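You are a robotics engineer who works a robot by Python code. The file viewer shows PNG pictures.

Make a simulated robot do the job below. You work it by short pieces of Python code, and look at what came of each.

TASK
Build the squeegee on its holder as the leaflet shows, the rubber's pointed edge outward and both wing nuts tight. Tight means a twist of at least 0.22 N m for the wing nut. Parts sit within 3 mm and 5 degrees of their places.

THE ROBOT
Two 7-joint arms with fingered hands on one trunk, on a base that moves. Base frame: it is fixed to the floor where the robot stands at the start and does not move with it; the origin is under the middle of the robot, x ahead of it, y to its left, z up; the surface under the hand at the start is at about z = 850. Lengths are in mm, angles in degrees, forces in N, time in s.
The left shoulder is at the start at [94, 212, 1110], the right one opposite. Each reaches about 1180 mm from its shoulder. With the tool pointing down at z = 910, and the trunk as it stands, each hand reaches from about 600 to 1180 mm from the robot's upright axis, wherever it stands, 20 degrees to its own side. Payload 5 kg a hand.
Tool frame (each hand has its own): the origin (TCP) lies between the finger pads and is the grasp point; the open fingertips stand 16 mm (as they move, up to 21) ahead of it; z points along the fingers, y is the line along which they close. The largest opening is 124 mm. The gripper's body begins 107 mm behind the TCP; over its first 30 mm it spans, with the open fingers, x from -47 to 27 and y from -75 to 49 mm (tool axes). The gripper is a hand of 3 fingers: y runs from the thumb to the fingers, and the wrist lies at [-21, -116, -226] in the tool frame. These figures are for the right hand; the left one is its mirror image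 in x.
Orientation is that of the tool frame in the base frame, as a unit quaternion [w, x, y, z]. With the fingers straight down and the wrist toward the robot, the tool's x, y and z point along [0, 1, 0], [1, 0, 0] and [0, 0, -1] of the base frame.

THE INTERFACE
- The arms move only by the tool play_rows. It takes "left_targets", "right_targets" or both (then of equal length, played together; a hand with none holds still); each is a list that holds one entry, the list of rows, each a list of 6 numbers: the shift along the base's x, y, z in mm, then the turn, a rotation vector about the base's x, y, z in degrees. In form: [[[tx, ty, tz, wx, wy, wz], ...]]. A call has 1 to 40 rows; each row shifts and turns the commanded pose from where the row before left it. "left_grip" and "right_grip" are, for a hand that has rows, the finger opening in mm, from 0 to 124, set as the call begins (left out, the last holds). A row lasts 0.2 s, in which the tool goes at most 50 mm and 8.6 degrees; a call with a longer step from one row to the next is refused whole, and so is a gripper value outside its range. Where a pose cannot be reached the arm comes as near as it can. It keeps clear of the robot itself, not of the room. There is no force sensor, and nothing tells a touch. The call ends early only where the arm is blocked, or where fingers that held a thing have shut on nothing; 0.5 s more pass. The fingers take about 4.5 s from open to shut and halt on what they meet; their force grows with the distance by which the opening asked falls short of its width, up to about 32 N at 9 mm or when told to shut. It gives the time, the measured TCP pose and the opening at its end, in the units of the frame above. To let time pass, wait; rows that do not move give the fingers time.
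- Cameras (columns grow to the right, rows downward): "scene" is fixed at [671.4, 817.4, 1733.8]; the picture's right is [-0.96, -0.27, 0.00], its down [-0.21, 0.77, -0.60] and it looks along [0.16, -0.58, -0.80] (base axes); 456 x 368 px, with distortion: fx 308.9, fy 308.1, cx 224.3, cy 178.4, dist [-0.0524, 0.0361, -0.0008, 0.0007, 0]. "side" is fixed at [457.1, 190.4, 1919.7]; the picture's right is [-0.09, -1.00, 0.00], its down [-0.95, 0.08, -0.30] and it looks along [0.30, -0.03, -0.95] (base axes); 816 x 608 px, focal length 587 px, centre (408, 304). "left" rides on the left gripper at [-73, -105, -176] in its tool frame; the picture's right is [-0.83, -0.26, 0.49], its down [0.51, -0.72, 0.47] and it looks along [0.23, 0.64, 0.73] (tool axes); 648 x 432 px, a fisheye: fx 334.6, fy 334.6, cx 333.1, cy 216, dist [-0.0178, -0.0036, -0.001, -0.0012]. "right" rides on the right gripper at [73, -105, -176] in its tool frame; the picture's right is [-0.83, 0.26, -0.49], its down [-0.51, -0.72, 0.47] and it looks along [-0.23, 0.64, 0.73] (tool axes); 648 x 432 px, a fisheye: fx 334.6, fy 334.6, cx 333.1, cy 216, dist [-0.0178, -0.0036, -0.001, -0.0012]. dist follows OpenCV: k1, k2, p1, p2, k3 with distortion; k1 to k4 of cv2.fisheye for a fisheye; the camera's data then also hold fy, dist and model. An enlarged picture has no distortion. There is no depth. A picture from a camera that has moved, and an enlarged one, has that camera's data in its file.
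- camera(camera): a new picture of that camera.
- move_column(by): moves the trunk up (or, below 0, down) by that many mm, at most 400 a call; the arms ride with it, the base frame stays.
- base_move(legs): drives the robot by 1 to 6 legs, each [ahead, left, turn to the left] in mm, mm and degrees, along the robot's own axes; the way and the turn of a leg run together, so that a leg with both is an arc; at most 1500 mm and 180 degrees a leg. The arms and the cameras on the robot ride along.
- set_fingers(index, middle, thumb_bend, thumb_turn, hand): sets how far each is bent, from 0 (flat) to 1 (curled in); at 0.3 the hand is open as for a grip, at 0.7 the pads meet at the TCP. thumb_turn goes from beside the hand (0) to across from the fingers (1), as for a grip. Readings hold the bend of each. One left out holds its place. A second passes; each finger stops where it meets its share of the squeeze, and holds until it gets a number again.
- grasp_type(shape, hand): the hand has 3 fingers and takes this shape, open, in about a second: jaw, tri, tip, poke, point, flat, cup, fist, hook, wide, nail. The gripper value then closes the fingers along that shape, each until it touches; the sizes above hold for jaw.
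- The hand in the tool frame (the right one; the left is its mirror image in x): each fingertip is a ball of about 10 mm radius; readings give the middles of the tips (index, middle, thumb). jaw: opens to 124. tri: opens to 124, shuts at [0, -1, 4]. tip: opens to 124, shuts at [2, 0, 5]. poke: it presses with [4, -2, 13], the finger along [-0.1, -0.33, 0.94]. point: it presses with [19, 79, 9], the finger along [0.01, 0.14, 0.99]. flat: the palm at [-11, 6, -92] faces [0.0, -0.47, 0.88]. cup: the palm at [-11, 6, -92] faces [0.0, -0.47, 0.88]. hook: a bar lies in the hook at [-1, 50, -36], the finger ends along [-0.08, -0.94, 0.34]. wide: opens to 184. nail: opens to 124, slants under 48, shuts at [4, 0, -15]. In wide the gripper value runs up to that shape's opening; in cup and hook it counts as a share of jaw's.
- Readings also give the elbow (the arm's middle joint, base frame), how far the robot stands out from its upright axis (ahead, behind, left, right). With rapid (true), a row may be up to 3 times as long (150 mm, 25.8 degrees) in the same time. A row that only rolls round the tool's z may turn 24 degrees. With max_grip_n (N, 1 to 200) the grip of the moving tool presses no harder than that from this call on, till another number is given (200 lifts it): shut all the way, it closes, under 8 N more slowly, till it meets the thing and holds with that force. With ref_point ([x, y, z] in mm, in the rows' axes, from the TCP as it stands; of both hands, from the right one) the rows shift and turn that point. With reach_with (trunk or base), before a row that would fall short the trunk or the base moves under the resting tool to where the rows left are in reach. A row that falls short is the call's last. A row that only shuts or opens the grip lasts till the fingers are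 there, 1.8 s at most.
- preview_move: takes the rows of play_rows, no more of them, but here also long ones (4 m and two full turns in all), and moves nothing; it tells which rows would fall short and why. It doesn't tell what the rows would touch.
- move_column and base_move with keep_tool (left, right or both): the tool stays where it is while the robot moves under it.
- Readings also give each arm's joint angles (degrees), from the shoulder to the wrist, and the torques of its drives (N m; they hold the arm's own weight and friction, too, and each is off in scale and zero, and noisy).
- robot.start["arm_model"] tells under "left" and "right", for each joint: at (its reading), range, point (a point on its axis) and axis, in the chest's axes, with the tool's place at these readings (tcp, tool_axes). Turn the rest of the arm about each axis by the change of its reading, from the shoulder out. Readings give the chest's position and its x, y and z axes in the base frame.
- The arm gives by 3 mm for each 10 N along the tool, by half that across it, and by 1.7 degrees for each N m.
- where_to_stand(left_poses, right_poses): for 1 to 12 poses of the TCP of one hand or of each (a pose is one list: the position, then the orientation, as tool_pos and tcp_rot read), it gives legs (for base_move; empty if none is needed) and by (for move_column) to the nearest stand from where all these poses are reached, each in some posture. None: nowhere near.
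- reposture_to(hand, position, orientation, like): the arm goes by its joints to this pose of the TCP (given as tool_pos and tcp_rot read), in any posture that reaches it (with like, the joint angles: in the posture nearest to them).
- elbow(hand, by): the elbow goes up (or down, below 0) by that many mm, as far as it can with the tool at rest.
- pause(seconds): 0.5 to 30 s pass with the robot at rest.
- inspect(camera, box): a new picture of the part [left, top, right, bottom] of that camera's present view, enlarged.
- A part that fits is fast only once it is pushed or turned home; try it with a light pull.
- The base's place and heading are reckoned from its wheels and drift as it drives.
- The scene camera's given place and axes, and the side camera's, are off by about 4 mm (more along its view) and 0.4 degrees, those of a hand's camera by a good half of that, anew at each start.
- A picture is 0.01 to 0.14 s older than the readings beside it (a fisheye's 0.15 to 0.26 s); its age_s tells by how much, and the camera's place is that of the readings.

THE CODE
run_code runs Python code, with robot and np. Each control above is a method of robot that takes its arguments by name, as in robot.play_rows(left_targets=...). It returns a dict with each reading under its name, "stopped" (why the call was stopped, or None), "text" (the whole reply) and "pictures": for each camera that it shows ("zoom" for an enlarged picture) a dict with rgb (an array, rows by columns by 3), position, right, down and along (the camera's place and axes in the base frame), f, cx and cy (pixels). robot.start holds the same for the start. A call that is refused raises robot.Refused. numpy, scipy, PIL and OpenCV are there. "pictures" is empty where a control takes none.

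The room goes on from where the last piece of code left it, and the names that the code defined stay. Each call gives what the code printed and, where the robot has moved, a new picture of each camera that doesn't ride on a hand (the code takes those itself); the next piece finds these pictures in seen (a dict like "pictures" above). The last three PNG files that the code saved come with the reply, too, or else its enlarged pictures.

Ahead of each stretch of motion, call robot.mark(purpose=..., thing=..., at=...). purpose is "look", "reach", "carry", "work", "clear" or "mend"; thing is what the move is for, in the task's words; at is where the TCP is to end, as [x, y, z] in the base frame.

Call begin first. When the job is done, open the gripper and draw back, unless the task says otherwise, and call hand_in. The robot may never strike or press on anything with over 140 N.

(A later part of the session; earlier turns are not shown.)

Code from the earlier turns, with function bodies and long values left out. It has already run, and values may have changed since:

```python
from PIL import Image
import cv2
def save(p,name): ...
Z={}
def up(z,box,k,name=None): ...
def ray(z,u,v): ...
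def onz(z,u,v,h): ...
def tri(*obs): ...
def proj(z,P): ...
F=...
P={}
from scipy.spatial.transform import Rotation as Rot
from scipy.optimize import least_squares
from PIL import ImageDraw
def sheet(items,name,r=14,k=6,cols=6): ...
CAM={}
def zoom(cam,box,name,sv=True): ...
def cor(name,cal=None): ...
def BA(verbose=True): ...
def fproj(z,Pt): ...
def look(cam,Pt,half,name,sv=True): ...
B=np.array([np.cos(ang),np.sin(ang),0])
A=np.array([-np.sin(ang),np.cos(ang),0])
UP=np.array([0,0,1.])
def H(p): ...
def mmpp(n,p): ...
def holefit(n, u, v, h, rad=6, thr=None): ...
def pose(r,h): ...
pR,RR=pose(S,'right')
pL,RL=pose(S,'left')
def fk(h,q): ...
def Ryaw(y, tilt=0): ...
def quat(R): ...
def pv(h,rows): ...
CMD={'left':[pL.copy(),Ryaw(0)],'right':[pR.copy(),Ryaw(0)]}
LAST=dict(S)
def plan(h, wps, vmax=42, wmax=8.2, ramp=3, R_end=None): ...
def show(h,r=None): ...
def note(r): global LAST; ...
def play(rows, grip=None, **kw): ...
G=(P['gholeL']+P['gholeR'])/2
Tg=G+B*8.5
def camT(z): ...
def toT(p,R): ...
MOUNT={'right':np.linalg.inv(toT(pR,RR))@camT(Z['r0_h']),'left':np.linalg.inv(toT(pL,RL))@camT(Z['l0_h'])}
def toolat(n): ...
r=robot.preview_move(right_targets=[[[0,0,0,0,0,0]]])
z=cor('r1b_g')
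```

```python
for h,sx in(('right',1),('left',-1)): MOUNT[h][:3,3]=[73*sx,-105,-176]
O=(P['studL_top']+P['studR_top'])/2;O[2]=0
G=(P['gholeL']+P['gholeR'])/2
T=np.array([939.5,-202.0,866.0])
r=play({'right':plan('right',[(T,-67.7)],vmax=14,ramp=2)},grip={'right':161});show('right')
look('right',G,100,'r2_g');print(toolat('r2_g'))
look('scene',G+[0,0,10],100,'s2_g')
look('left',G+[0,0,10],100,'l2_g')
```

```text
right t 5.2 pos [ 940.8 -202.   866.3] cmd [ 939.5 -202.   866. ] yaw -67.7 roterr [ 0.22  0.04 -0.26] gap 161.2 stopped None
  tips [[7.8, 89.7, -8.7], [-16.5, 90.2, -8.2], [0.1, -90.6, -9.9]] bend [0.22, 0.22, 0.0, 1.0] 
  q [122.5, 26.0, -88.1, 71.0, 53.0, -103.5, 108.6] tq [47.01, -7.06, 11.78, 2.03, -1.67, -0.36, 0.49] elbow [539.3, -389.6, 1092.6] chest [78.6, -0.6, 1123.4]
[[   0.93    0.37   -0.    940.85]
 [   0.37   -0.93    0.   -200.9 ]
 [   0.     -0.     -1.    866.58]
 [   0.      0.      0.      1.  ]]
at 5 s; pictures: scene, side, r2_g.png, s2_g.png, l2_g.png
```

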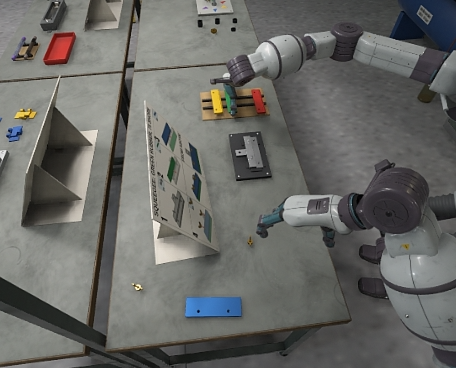

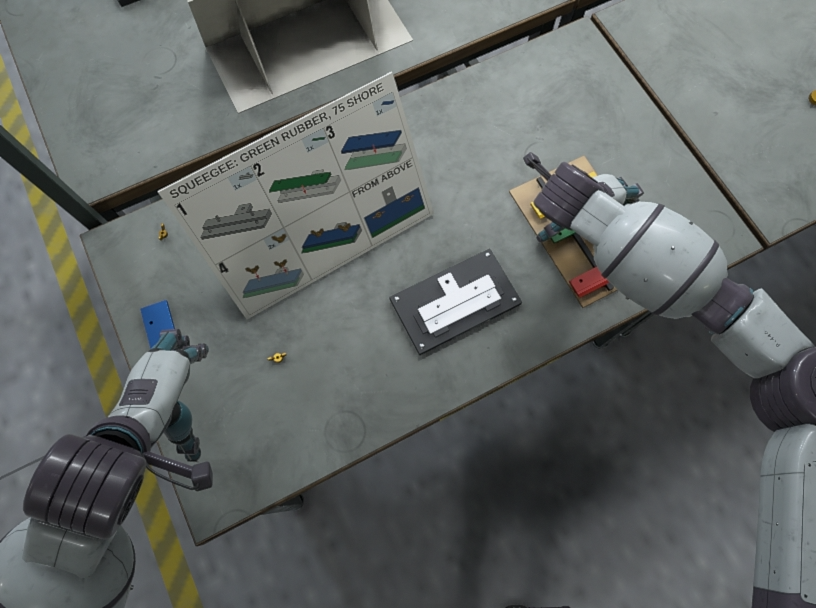

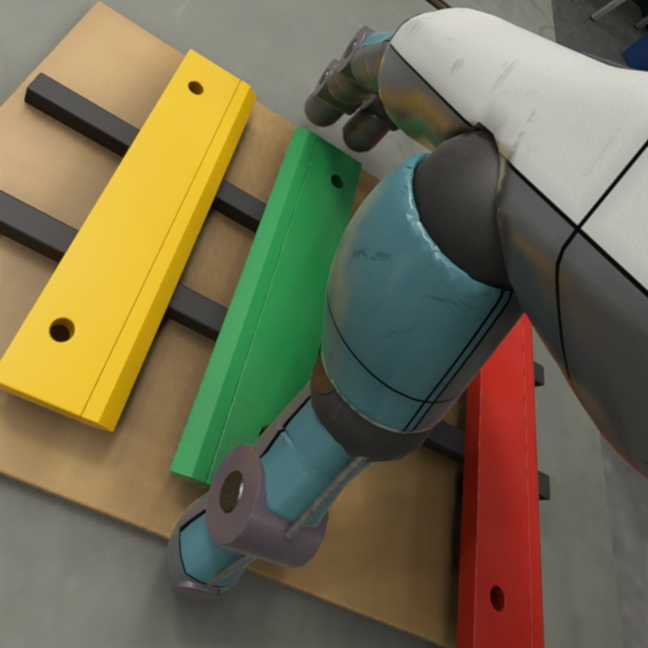

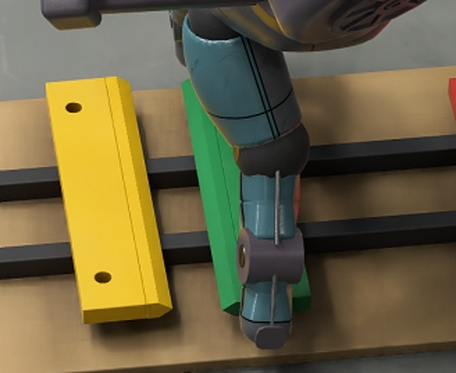

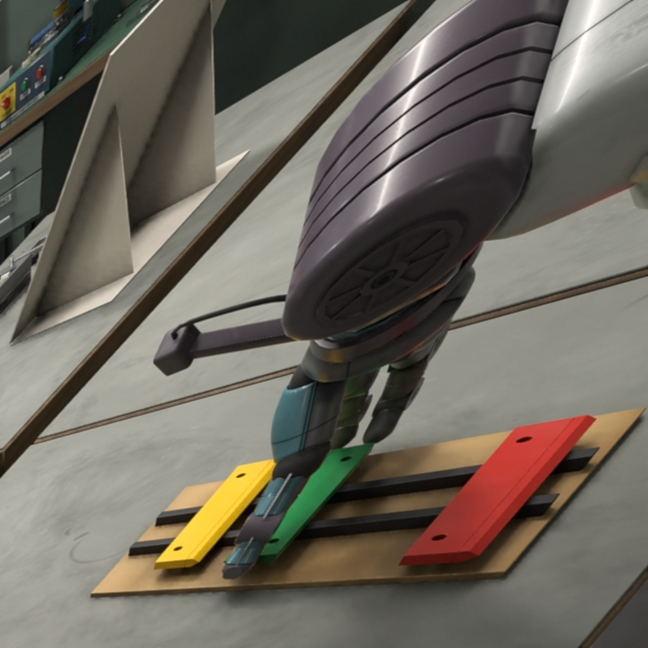

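```python
def tipsW(h,n=None):
    if n: T=toolat(n);p,R=T[:3,3],T[:3,:3]
    else: p,R=pose(LAST,h)
    return [p+R@np.array(t) for t in LAST[h+'_fingertips']]
def overlay(n,balls=(),pts=(),lines=(),name=None,rad=10):
    z=cor(n);im=Image.fromarray(np.asarray(Z[n]['rgb']).astype(np.uint8));d=ImageDraw.Draw(im)
    for b in balls:
        v=b-z['position'];v/=np.linalg.norm(v);e1=np.cross(v,[0.01,0,1]);e1/=np.linalg.norm(e1);e2=np.cross(v,e1)
        t=np.linspace(0,2*np.pi,50)[:,None];uv=proj(z,b+rad*(np.cos(t)*e1+np.sin(t)*e2));d.line([tuple(x) for x in uv],fill=(255,0,0))
    for p in pts:
        u,v=proj(z,p);d.line([u-4,v,u+4,v],fill=(255,0,255));d.line([u,v-4,u,v+4],fill=(255,0,255))
    for l in lines: d.line([tuple(x) for x in proj(z,np.array(l))],fill=(0,255,255))
    if name: im.save(name+'.png')
    return im
def cat(ims,name):
    W=sum(i.width for i in ims);Hh=max(i.height for i in ims);im=Image.new('RGB',(W,Hh));x=0
    for i in ims: im.paste(i,(x,0));x+=i.width
    im.save(name+'.png')
tp=tipsW('right','r2_g');print([H(t) for t in tp],H(P['gbackL']),H(P['gbackR']),H(P['gtipL']))
look('right',(tp[0]+tp[1])/2,35,'t1',0);look('side',tp[2],45,'t2',0);look('left',tp[2],30,'t3',0);look('left',tp[1],35,'t4',0);look('right',tp[2],35,'t5',0);look('scene',tp[2],35,'t6',0)
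pp=[P[k] for k in P if k[0]=='g']
cat([overlay(n,tp,pp) for n in('t1','t2')],'a');cat([overlay(n,tp,pp) for n in('t3','t4')],'b');cat([overlay(n,tp,pp) for n in('t5','t6')],'c')
```

```text
[array([-391.79,   41.19,  875.05]), array([-392.22,   16.89,  874.53]), array([-211.49,   34.  ,  876.71])] [-224.29   14.52  871.85] [-374.35   14.64  871.87] [-224.73   51.47  868.17]
at 5 s; pictures: a.png, b.png, c.png
```

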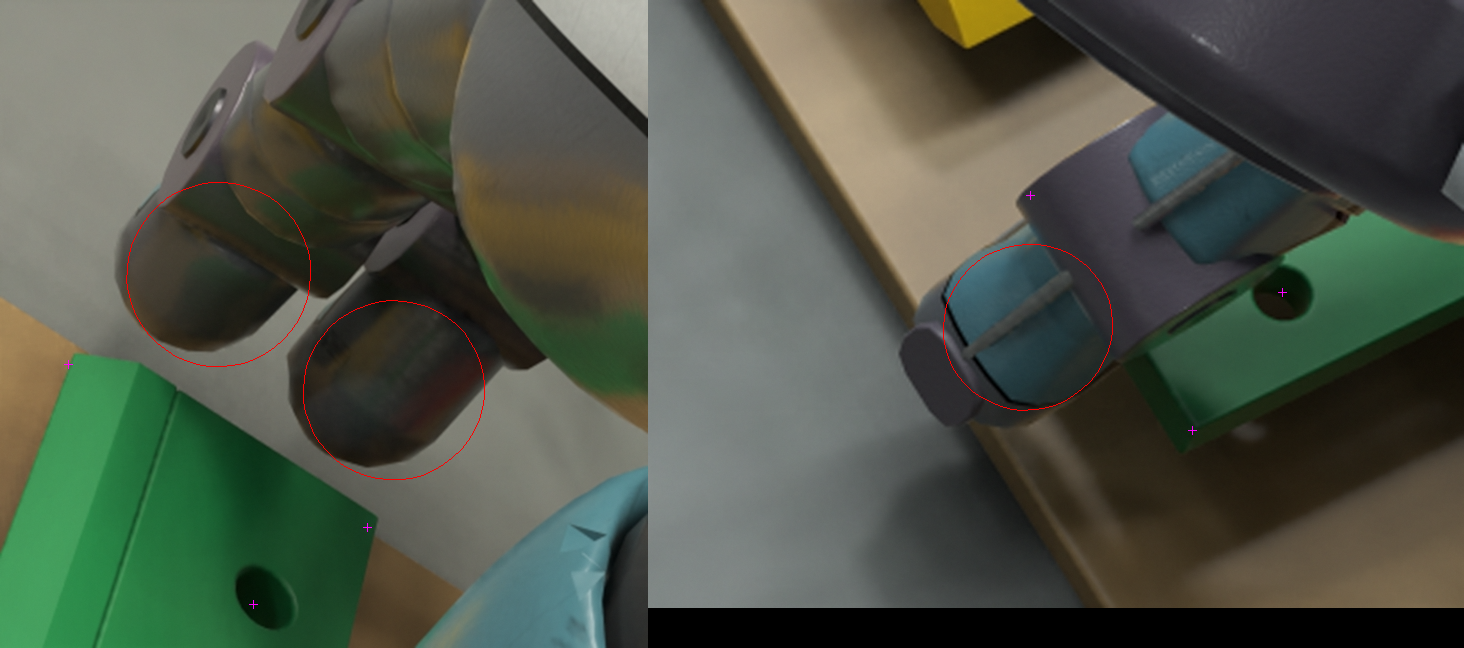

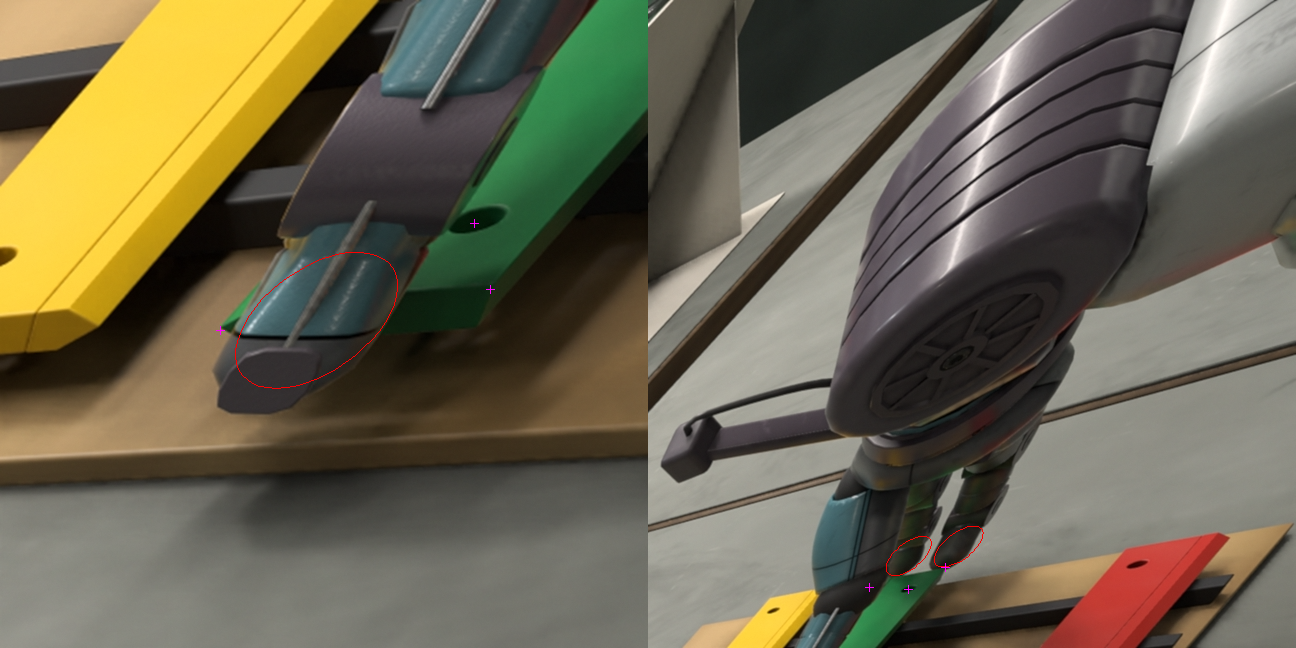

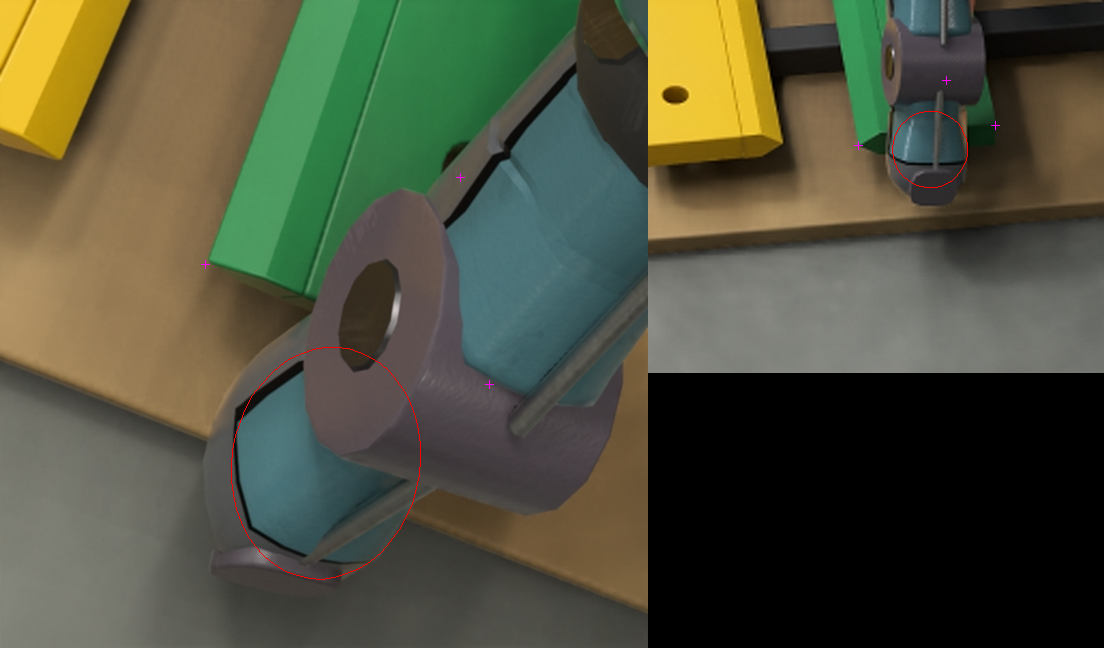

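```python
d=A*2.0-B*1.0-UP*2.2
r=play({'right':[[*d/2,0,0,0.1]]*2+[[0]*6]*4},grip={'right':0},max_grip_n=16);show('right')
look('right',G,100,'r3_g');print(toolat('r3_g'))
tp=tipsW('right','r3_g');print([H(t) for t in tp])
look('right',(tp[0]+tp[1])/2,35,'t1',0);look('side',tp[2],45,'t2',0)
cat([overlay(n,tp,pp) for n in('t1','t2')],'a')
```

```text
right t 6.9 pos [ 938.1 -201.7  868.6] cmd [ 937.82 -200.53  863.8 ] yaw -67.5 roterr [-1.08 -0.45  0.1 ] gap 148.5 stopped None
  tips [[8.0, 83.2, -2.3], [-16.6, 81.1, 2.6], [0.0, -90.4, -8.6]] bend [0.26, 0.27, 0.0, 1.0] 
  q [122.5, 26.1, -88.5, 71.8, 52.1, -103.7, 108.6] tq [40.52, -10.09, 8.93, 2.89, 0.37, 0.27, 0.4] elbow [540.4, -392.1, 1093.9] chest [77.9, -1.3, 1123.3]
[[   0.92    0.38    0.01  939.24]
 [   0.38   -0.92   -0.02 -202.42]
 [   0.      0.02   -1.    866.3 ]
 [   0.      0.      0.      1.  ]]
[array([-385.94,   40.03,  870.14]), array([-384.07,   15.44,  865.15]), array([-212.32,   31.06,  873.24])]
at 7 s; pictures: scene, side, r3_g.png, a.png
```

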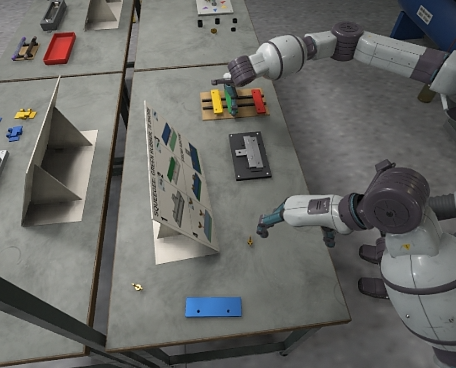

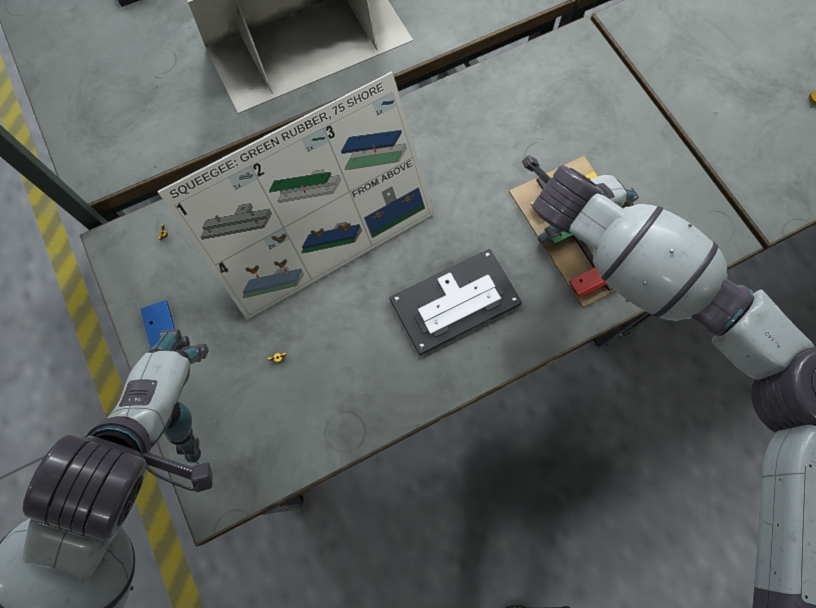

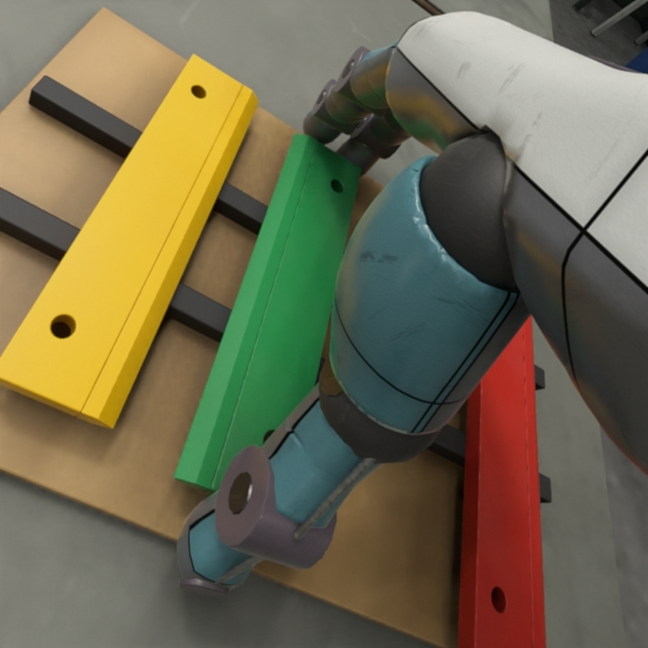

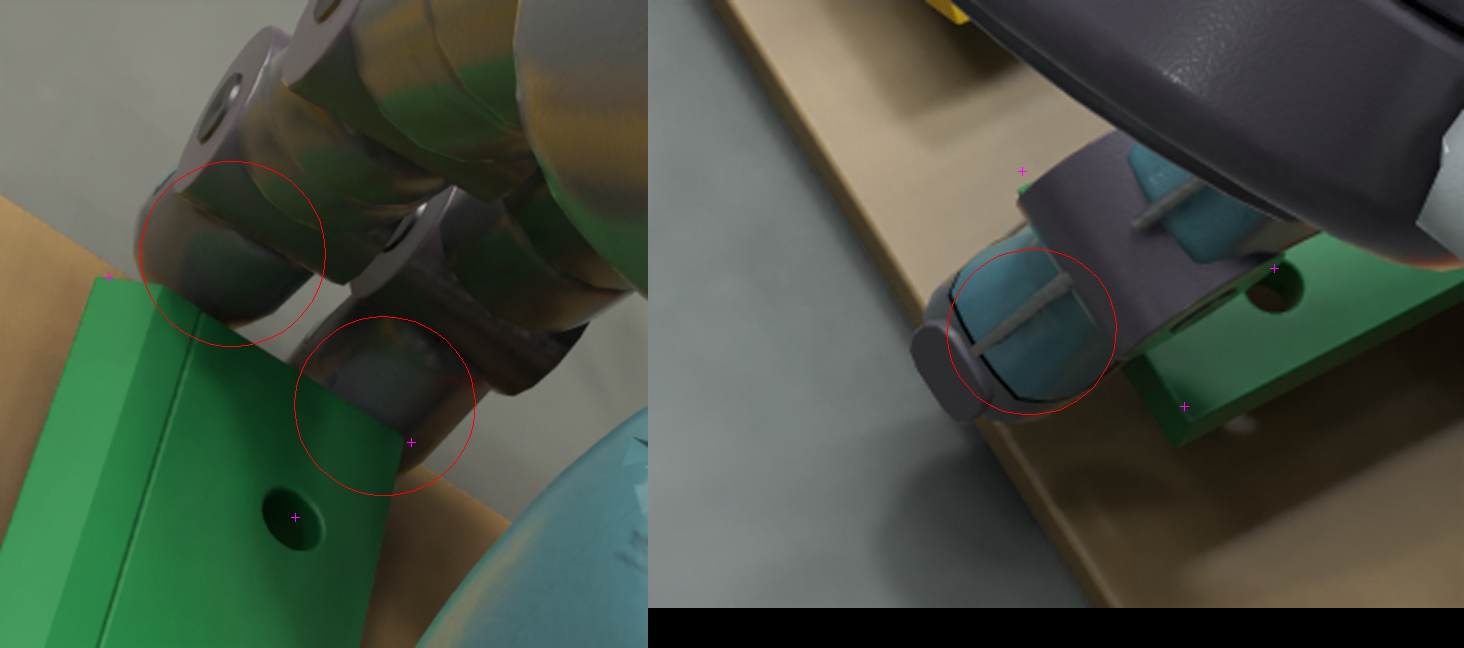

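```python
z=robot.camera(camera='left')['pictures']['left'];uv=fproj(z,tp[1]);print(uv)
zoom('left',[uv[0]-14,max(0,uv[1]-2),uv[0]+2,uv[1]+14],'t4',0)
look('scene',tp[1],45,'t6',0);look('left',tp[2],30,'t3',0)
cat([overlay(n,tp,pp) for n in('t4','t6')],'a');overlay('t3',tp,pp,name='b')
```

```text
[615.52   7.3 ]
at 7 s; pictures: a.png, b.png
```

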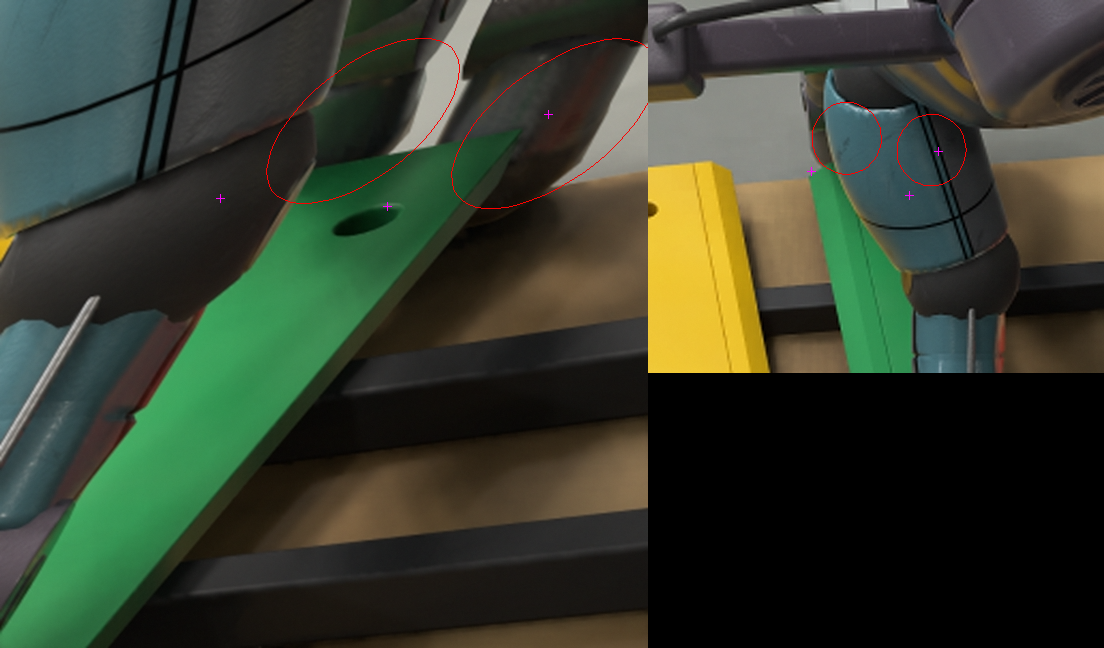

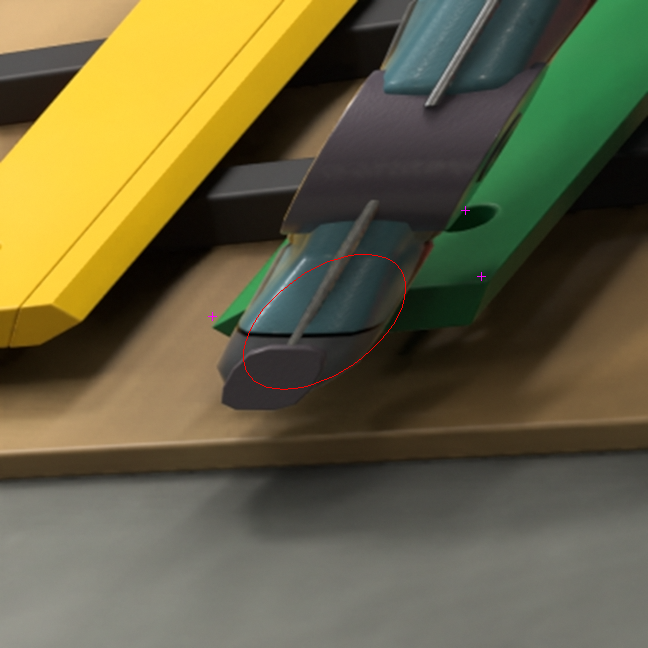

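```python
PIN=(P['pinL_top']+P['pinR_top'])/2
Tp=PIN-B*7
robot.mark(purpose='carry',thing='green rubber',at=[float(Tp[0]),float(Tp[1]),876.])
r=play({'right':[[0,0,z,0,0,0] for z in (3,5,8,10,10,6)]});show('right')
look('right',G+[0,0,38],100,'r4_g');print(toolat('r4_g'))
tp=tipsW('right','r4_g');print([H(t) for t in tp])
look('right',(tp[0]+tp[1])/2,35,'t1',0);look('side',tp[2],45,'t2',0)
cat([overlay(n,tp) for n in('t1','t2')],'a')
look('scene',G+[0,0,38],80,'t6',0);look('left',tp[2],40,'t3',0)
cat([overlay(n,tp) for n in('t3','t6')],'b')
```

```text
right t 8.6 pos [ 936.4 -198.7  906.3] cmd [ 937.82 -200.53  905.8 ] yaw -67.5 roterr [0.2  0.16 0.23] gap 142.1 stopped None
  tips [[8.5, 80.0, -2.7], [-14.4, 78.8, 2.0], [1.6, -84.8, -5.4]] bend [0.28, 0.27, 0.0, 0.98] 
  q [125.2, 26.4, -87.5, 72.1, 54.5, -105.7, 107.3] tq [46.92, -6.05, 11.97, 1.08, -1.78, -0.29, 0.44] elbow [540.4, -392.5, 1113.5] chest [77.9, -0.4, 1122.0]
[[   0.92    0.38   -0.    936.64]
 [   0.38   -0.92    0.   -198.9 ]
 [   0.     -0.     -1.    906.8 ]
 [   0.      0.      0.      1.  ]]
[array([-378.56,   39.51,  909.2 ]), array([-377.49,   16.61,  904.5 ]), array([-213.82,   31.55,  912.51])]
at 9 s; pictures: scene, side, r4_g.png, a.png, b.png
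```

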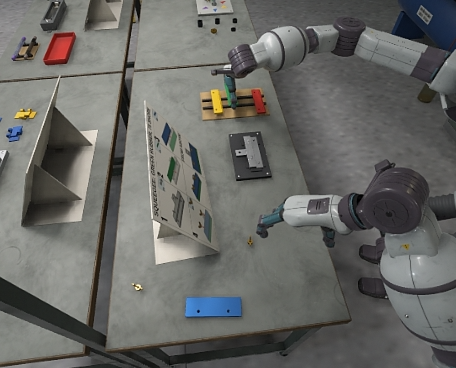

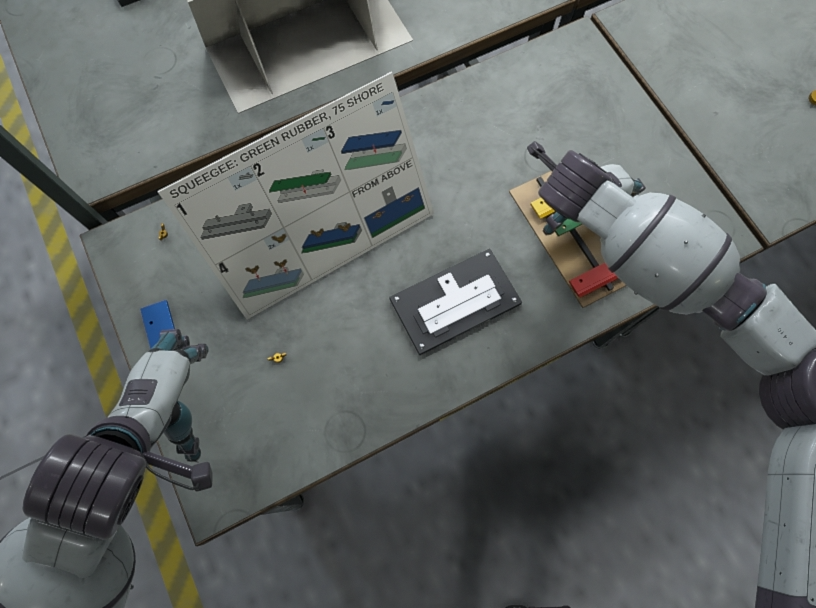

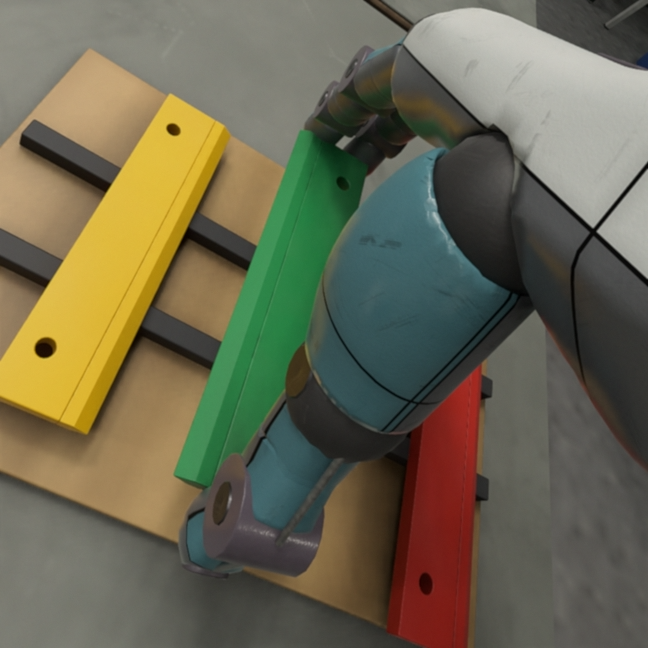

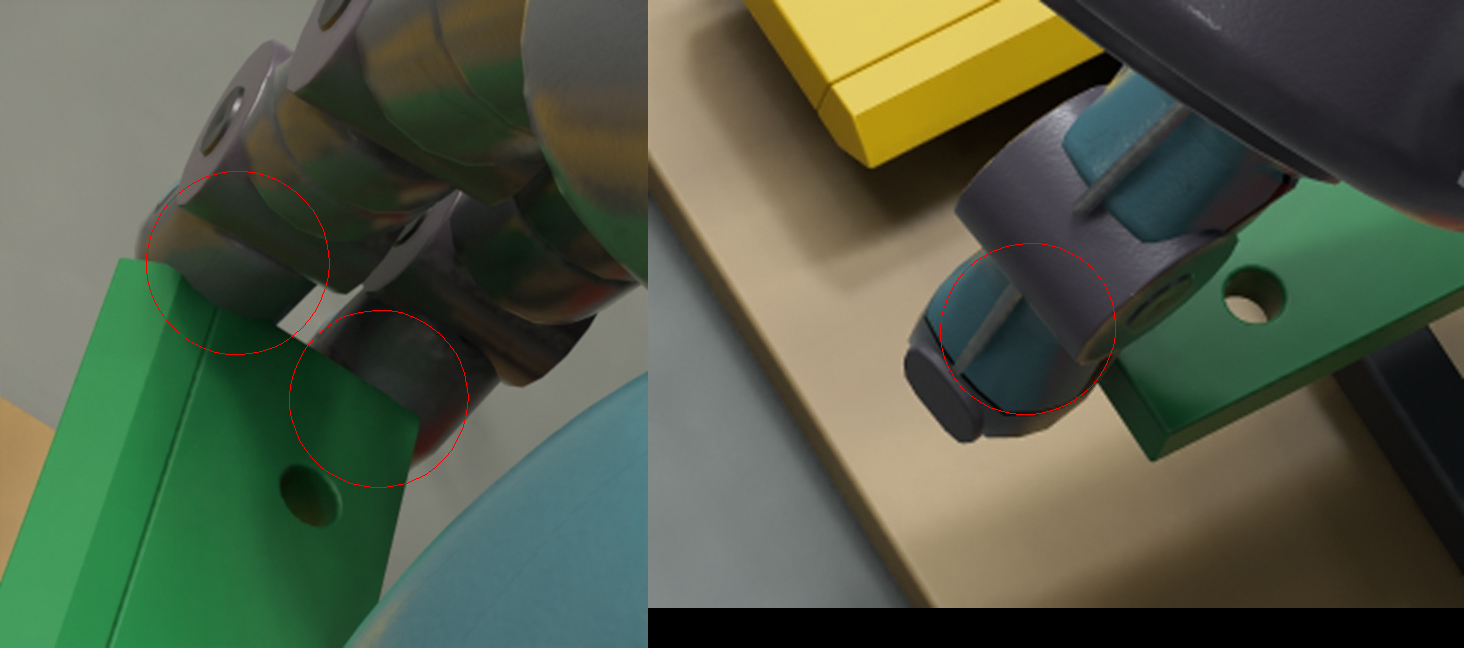

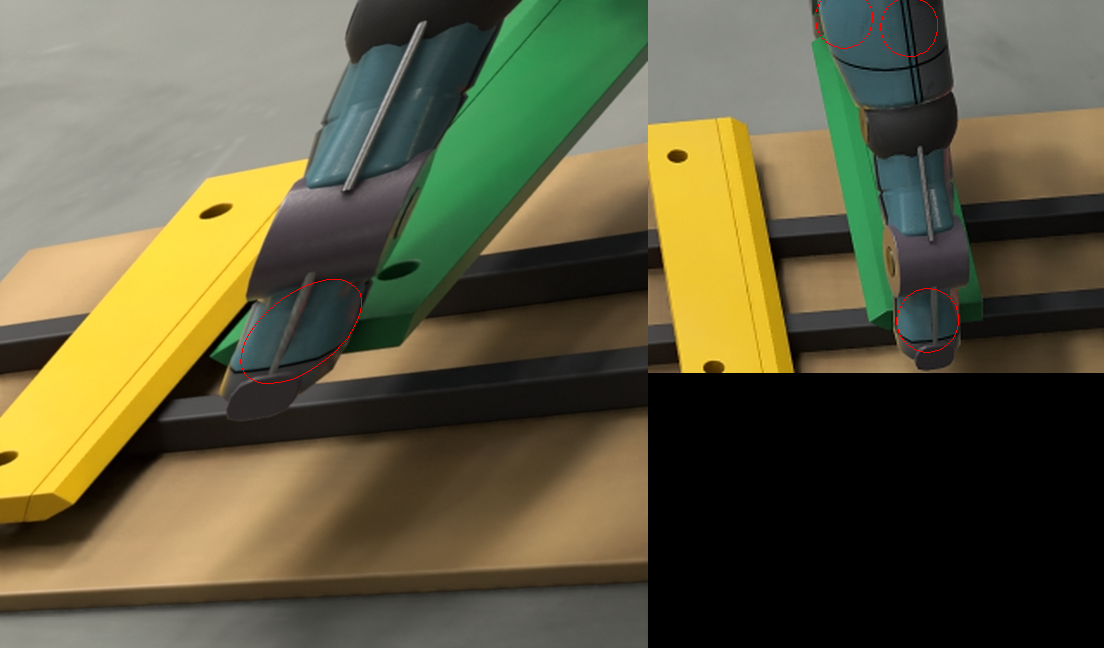

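```python
def fitpose(obs,T0,verbose=True,prior=None):
    C={n:cor(n) for n in set(o[1] for o in obs)}
    def mk(x): return toT(T0[:3,3]+x[:3],Rot.from_rotvec(x[3:],degrees=True).as_matrix()@T0[:3,:3])
    def res(x):
        T=mk(x);r=[]
        for m,n,u,v in obs:
            p=T[:3,:3]@np.array(m,float)+T[:3,3];z=C[n]
            r+=list((proj(z,p)-[u,v])*((p-z['position'])@z['along'])/z['f'])
        if prior is not None: r+=list(x*np.array(prior))
        return np.array(r)
    s=least_squares(res,np.zeros(6))
    if verbose: print('res mm',s.fun)
    return mk(s.x)
RH=np.stack([B,A,UP],1)   # local x toward the rubber's point, y along, z up
z=cor('g');print([H(onz(z,u,v,871.87))-H(P['gholeR']) for u,v in[(670,116),(659,98)]])
obs=[((0,-56.1,0),'t1',310.5,495),((-10.7,-75,0),'t1',420,421),((26.3,-75,-3.8),'t1',119,258),((26.3,75,-3.8),'r4_g',174,475),
((0,56.1,0),'t2',1255.5-648,294),((-10.7,75,0),'t2',1164-648,437),((-10.7,75,-8),'t2',1154-648,462),((0,56.1,0),'t3',399,270),((26.3,75,-3.8),'t3',211,356),((-10.7,75,-8),'t3',402,345)]
TR=fitpose(obs,toT(G+[0,0,38],RH));print(H(TR[:3,3]),Rot.from_matrix(RH.T@TR[:3,:3]).as_rotvec(degrees=True))
INH=np.linalg.inv(toolat('r4_g'))@TR;print(INH)
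for t in tp: print((np.linalg.inv(TR)@np.r_[t,1])[:3])
goal=toT(np.r_[PIN[:2],878.6],np.stack([-B,-A,UP],1))
Tt=goal@np.linalg.inv(INH);print(Tt,Rot.from_matrix(Tt[:3,:3]@Ryaw(112.2).T).as_rotvec(degrees=True))
```

```text
[array([-18.48,  16.1 ,   0.  ]), array([-18.75,  20.9 ,   0.  ])]
res mm [-0.68  0.14  0.11 -0.53  0.3   0.29 -1.88 -0.57 -0.33  0.32  0.1   0.11 -0.55  0.59  0.46 -0.74  0.69 -0.12 -0.06  0.14]
[-297.14   24.36  910.03] [-0.58  1.16  0.4 ]
[[ 1.   -0.    0.02 -6.13]
 [-0.   -1.   -0.01 -1.52]
 [ 0.02  0.01 -1.   -3.23]
 [ 0.    0.    0.    1.  ]]
[ 14.6  -81.51  -1.34]
[ -8.19 -80.23  -6.5 ]
[ 7.72 83.24  3.47]
[[ -0.93  -0.38  -0.01 767.19]
 [ -0.38   0.93  -0.02  56.17]
 [  0.02  -0.01  -1.   875.48]
 [  0.     0.     0.     1.  ]] [-1.18  0.8  -0.06]
at 9 s; pictures: none, as the robot has not moved
```

```python
def addtilt(rows,vec,n=None):
    n=n or len(rows);rows=[list(r) for r in rows]
    for r in rows[-n:]:
        for i in range(3): r[3+i]+=vec[i]/n
    return rows
rows=plan('right',[(np.array([900,-150,945.]),-25),(np.array([790,25,940.]),85),(np.array([767.2,56.2,900.]),112.15)])
# exact end orientation: rubber rolled 2.5 deg about B so that its right end is lower
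Rg=Rot.from_rotvec(B*2.5,degrees=True).as_matrix()@Tt[:3,:3]
def fixend(h,rows,Rg,n):
    for it in range(4):
        R=CMD[h][1]
        for x in rows: R=Rot.from_rotvec(x[3:],degrees=True).as_matrix()@R
        rows=addtilt(rows,Rot.from_matrix(Rg@R.T).as_rotvec(degrees=True),n)
    return rows
print('left end rises by',(Rot.from_rotvec(B*2.5,degrees=True).apply(A*75))[2])
rows=fixend('right',rows,Rg,6);print(len(rows),max(np.linalg.norm(x[3:]) for x in rows));t=pv('right',rows);print(t)
if t.startswith('every'):
    r=play({'right':rows});show('right')
    c=np.r_[PIN[:2],890]
    look('right',c,100,'r5');look('side',c,110,'d5');look('left',c,90,'l5');print(toolat('r5'))
```

```text
left end rises by 3.2714540524002
24 8.174712207995238
every row is in reach
right fingertips at the last pose, as now bent (base frame): [[729.0, 127.0, 904.0], [751.0, 136.0, 900.0], [799.0, -22.0, 902.0]]
right t 13.9 pos [768.6  58.5 900.4] cmd [767.2  56.2 900. ] yaw 112.16 roterr [ 0.19 -0.18  0.21] gap 141.5 stopped None
  tips [[8.5, 79.7, -1.9], [-15.1, 79.3, 2.8], [1.0, -86.5, -4.9]] bend [0.28, 0.27, 0.0, 0.98] 
  q [115.8, 23.3, -73.6, 77.8, 112.6, -81.0, -59.2] tq [45.2, -6.11, 13.99, 2.92, 0.65, 0.49, 0.48] elbow [543.9, -368.4, 1047.0] chest [77.7, -0.6, 1122.4]
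[[ -0.93  -0.38  -0.03 767.43]
 [ -0.38   0.93   0.02  58.93]
 [  0.02   0.03  -1.   899.73]
 [  0.     0.     0.     1.  ]]
at 14 s; pictures: scene, side, r5.png, d5.png, l5.png
```

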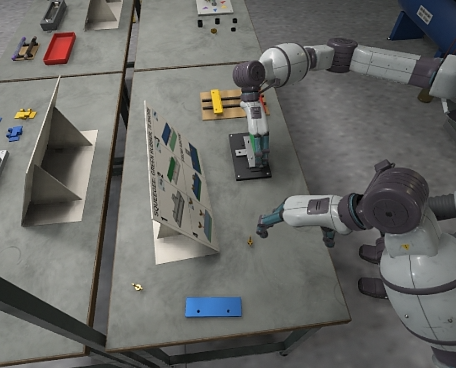

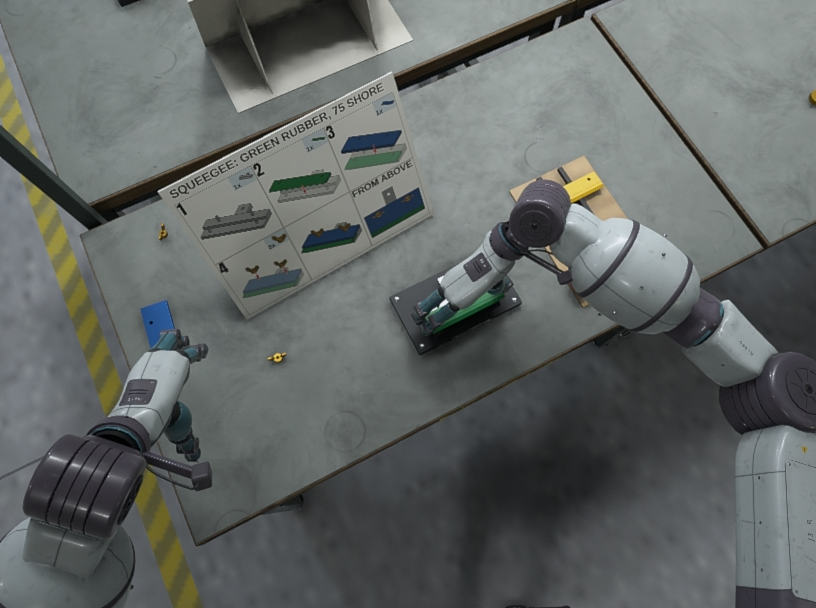

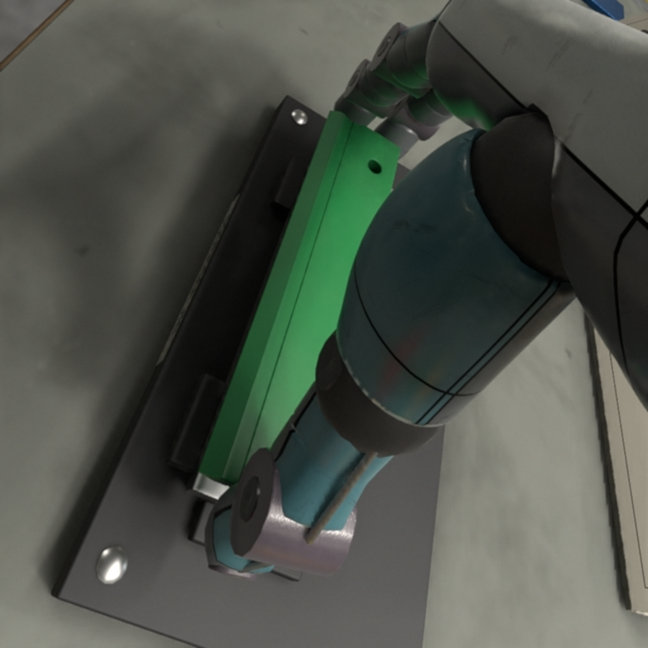

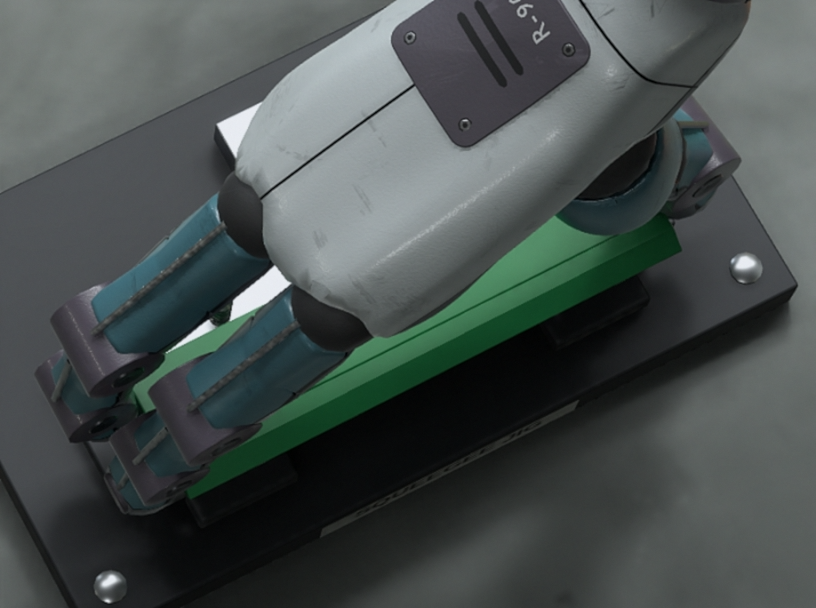

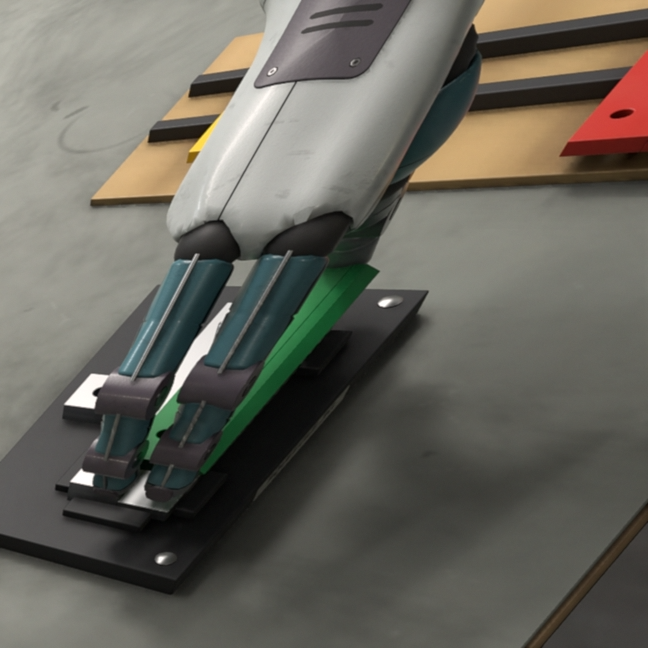

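```python
F['jigFL']=[('s_hold',343,312),('r0_h',49,422),('l0_h',247,521)]
F['jigFR']=[('s_hold',275,42),('r0_h',616,469),('l0_h',491,241),('d5',797,284)]
F['jigBL']=[('s_hold',127.5,334),('r0_h',135,140),('l0_h',30,463)]
F['jigBR']=[('s_hold',83,58),('r0_h',616,238),('l0_h',229,236)]
for k in ['jigFL','jigFR','jigBL','jigBR']:
    P[k],e=tri(*[(cor(a),u,v) for a,u,v in F[k]]);print(k,H(P[k]),e)
TILE={};NT=[0]
def tiles(items,name,half=9,W=300,cols=4):
    im=Image.new('RGB',(cols*W,((len(items)+cols-1)//cols)*W));L=[]
    for i,(lab,cam,p) in enumerate(items):
        NT[0]+=1;n='T%d'%NT[0];look(cam,p,half*{'side':1.6,'scene':1.5}.get(cam,1.2),n,0)
        z=cor(n);u,v=proj(z,p);k=W/2/(half/mmpp(n,p))
        M=np.array([[k,0,W/2-k*u],[0,k,W/2-k*v]],float)
        a=cv2.warpAffine(np.asarray(Z[n]['rgb']).astype(np.uint8),M,(W,W),flags=cv2.INTER_AREA)
        a=(255*(a/255.)**0.65).astype(np.uint8)
        t=Image.fromarray(a);d=ImageDraw.Draw(t);c=W//2
        d.line([c-5,c,c+5,c],fill=(255,0,0));d.line([c,c-5,c,c+5],fill=(255,0,0));d.text((2,2),'%d %s %s'%(i,lab,cam),fill=(255,0,255))
        im.paste(t,((i%cols)*W,(i//cols)*W));L.append((lab,n,M))
    im.save(name+'.png');TILE[name]=(L,W,cols)
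def pick(name,x,y):
    L,W,cols=TILE[name];lab,n,M=L[int(y//W)*cols+int(x//W)]
    return lab,n,(x%W-M[0,2])/M[0,0],(y%W-M[1,2])/M[1,1]
RM={'holeF':(0,-56.1,0),'holeT':(0,56.1,0),'backF':(-10.7,-75,0),'backT':(-10.7,75,0),'tipF':(26.3,-75,-3.8),'tipT':(26.3,75,-3.8),'chT':(20.9,75,0),'chF':(20.9,-75,0),'seamF':(16.1,-75,0),'seamT':(16.1,75,0)}
def ap(T,m): return T[:3,:3]@np.array(m,float)+T[:3,3]
TR=toolat('r5')@INH
it=[(k,c,ap(TR,RM[k])) for k,c in [('holeF','right'),('tipF','right'),('tipT','right'),('backF','right'),('tipT','side'),('tipF','side'),('tipT','left'),('tipF','left'),('backT','scene'),('tipF','scene'),('tipT','scene'),('holeF','scene')]]
it+=[(k,c,P[k]) for k,c in [('jigFR','right'),('jigFL','right'),('frontR','right'),('jigFR','left'),('jigFL','left'),('frontL','left'),('jigFR','side'),('jigFL','side')]]
tiles(it,'m1')
```

```text
jigFL [109.55 -60.61 862.2 ] [0.1, 0.12, 0.09]
jigFR [-109.23  -60.5   863.1 ] [0.38, 0.3, 0.23, 0.13]
jigBL [109.36  63.92 861.02] [0.71, 0.46, 1.01]
jigBR [-110.35   63.94  861.81] [0.4, 0.29, 0.57]
at 14 s; pictures: m1.png
```

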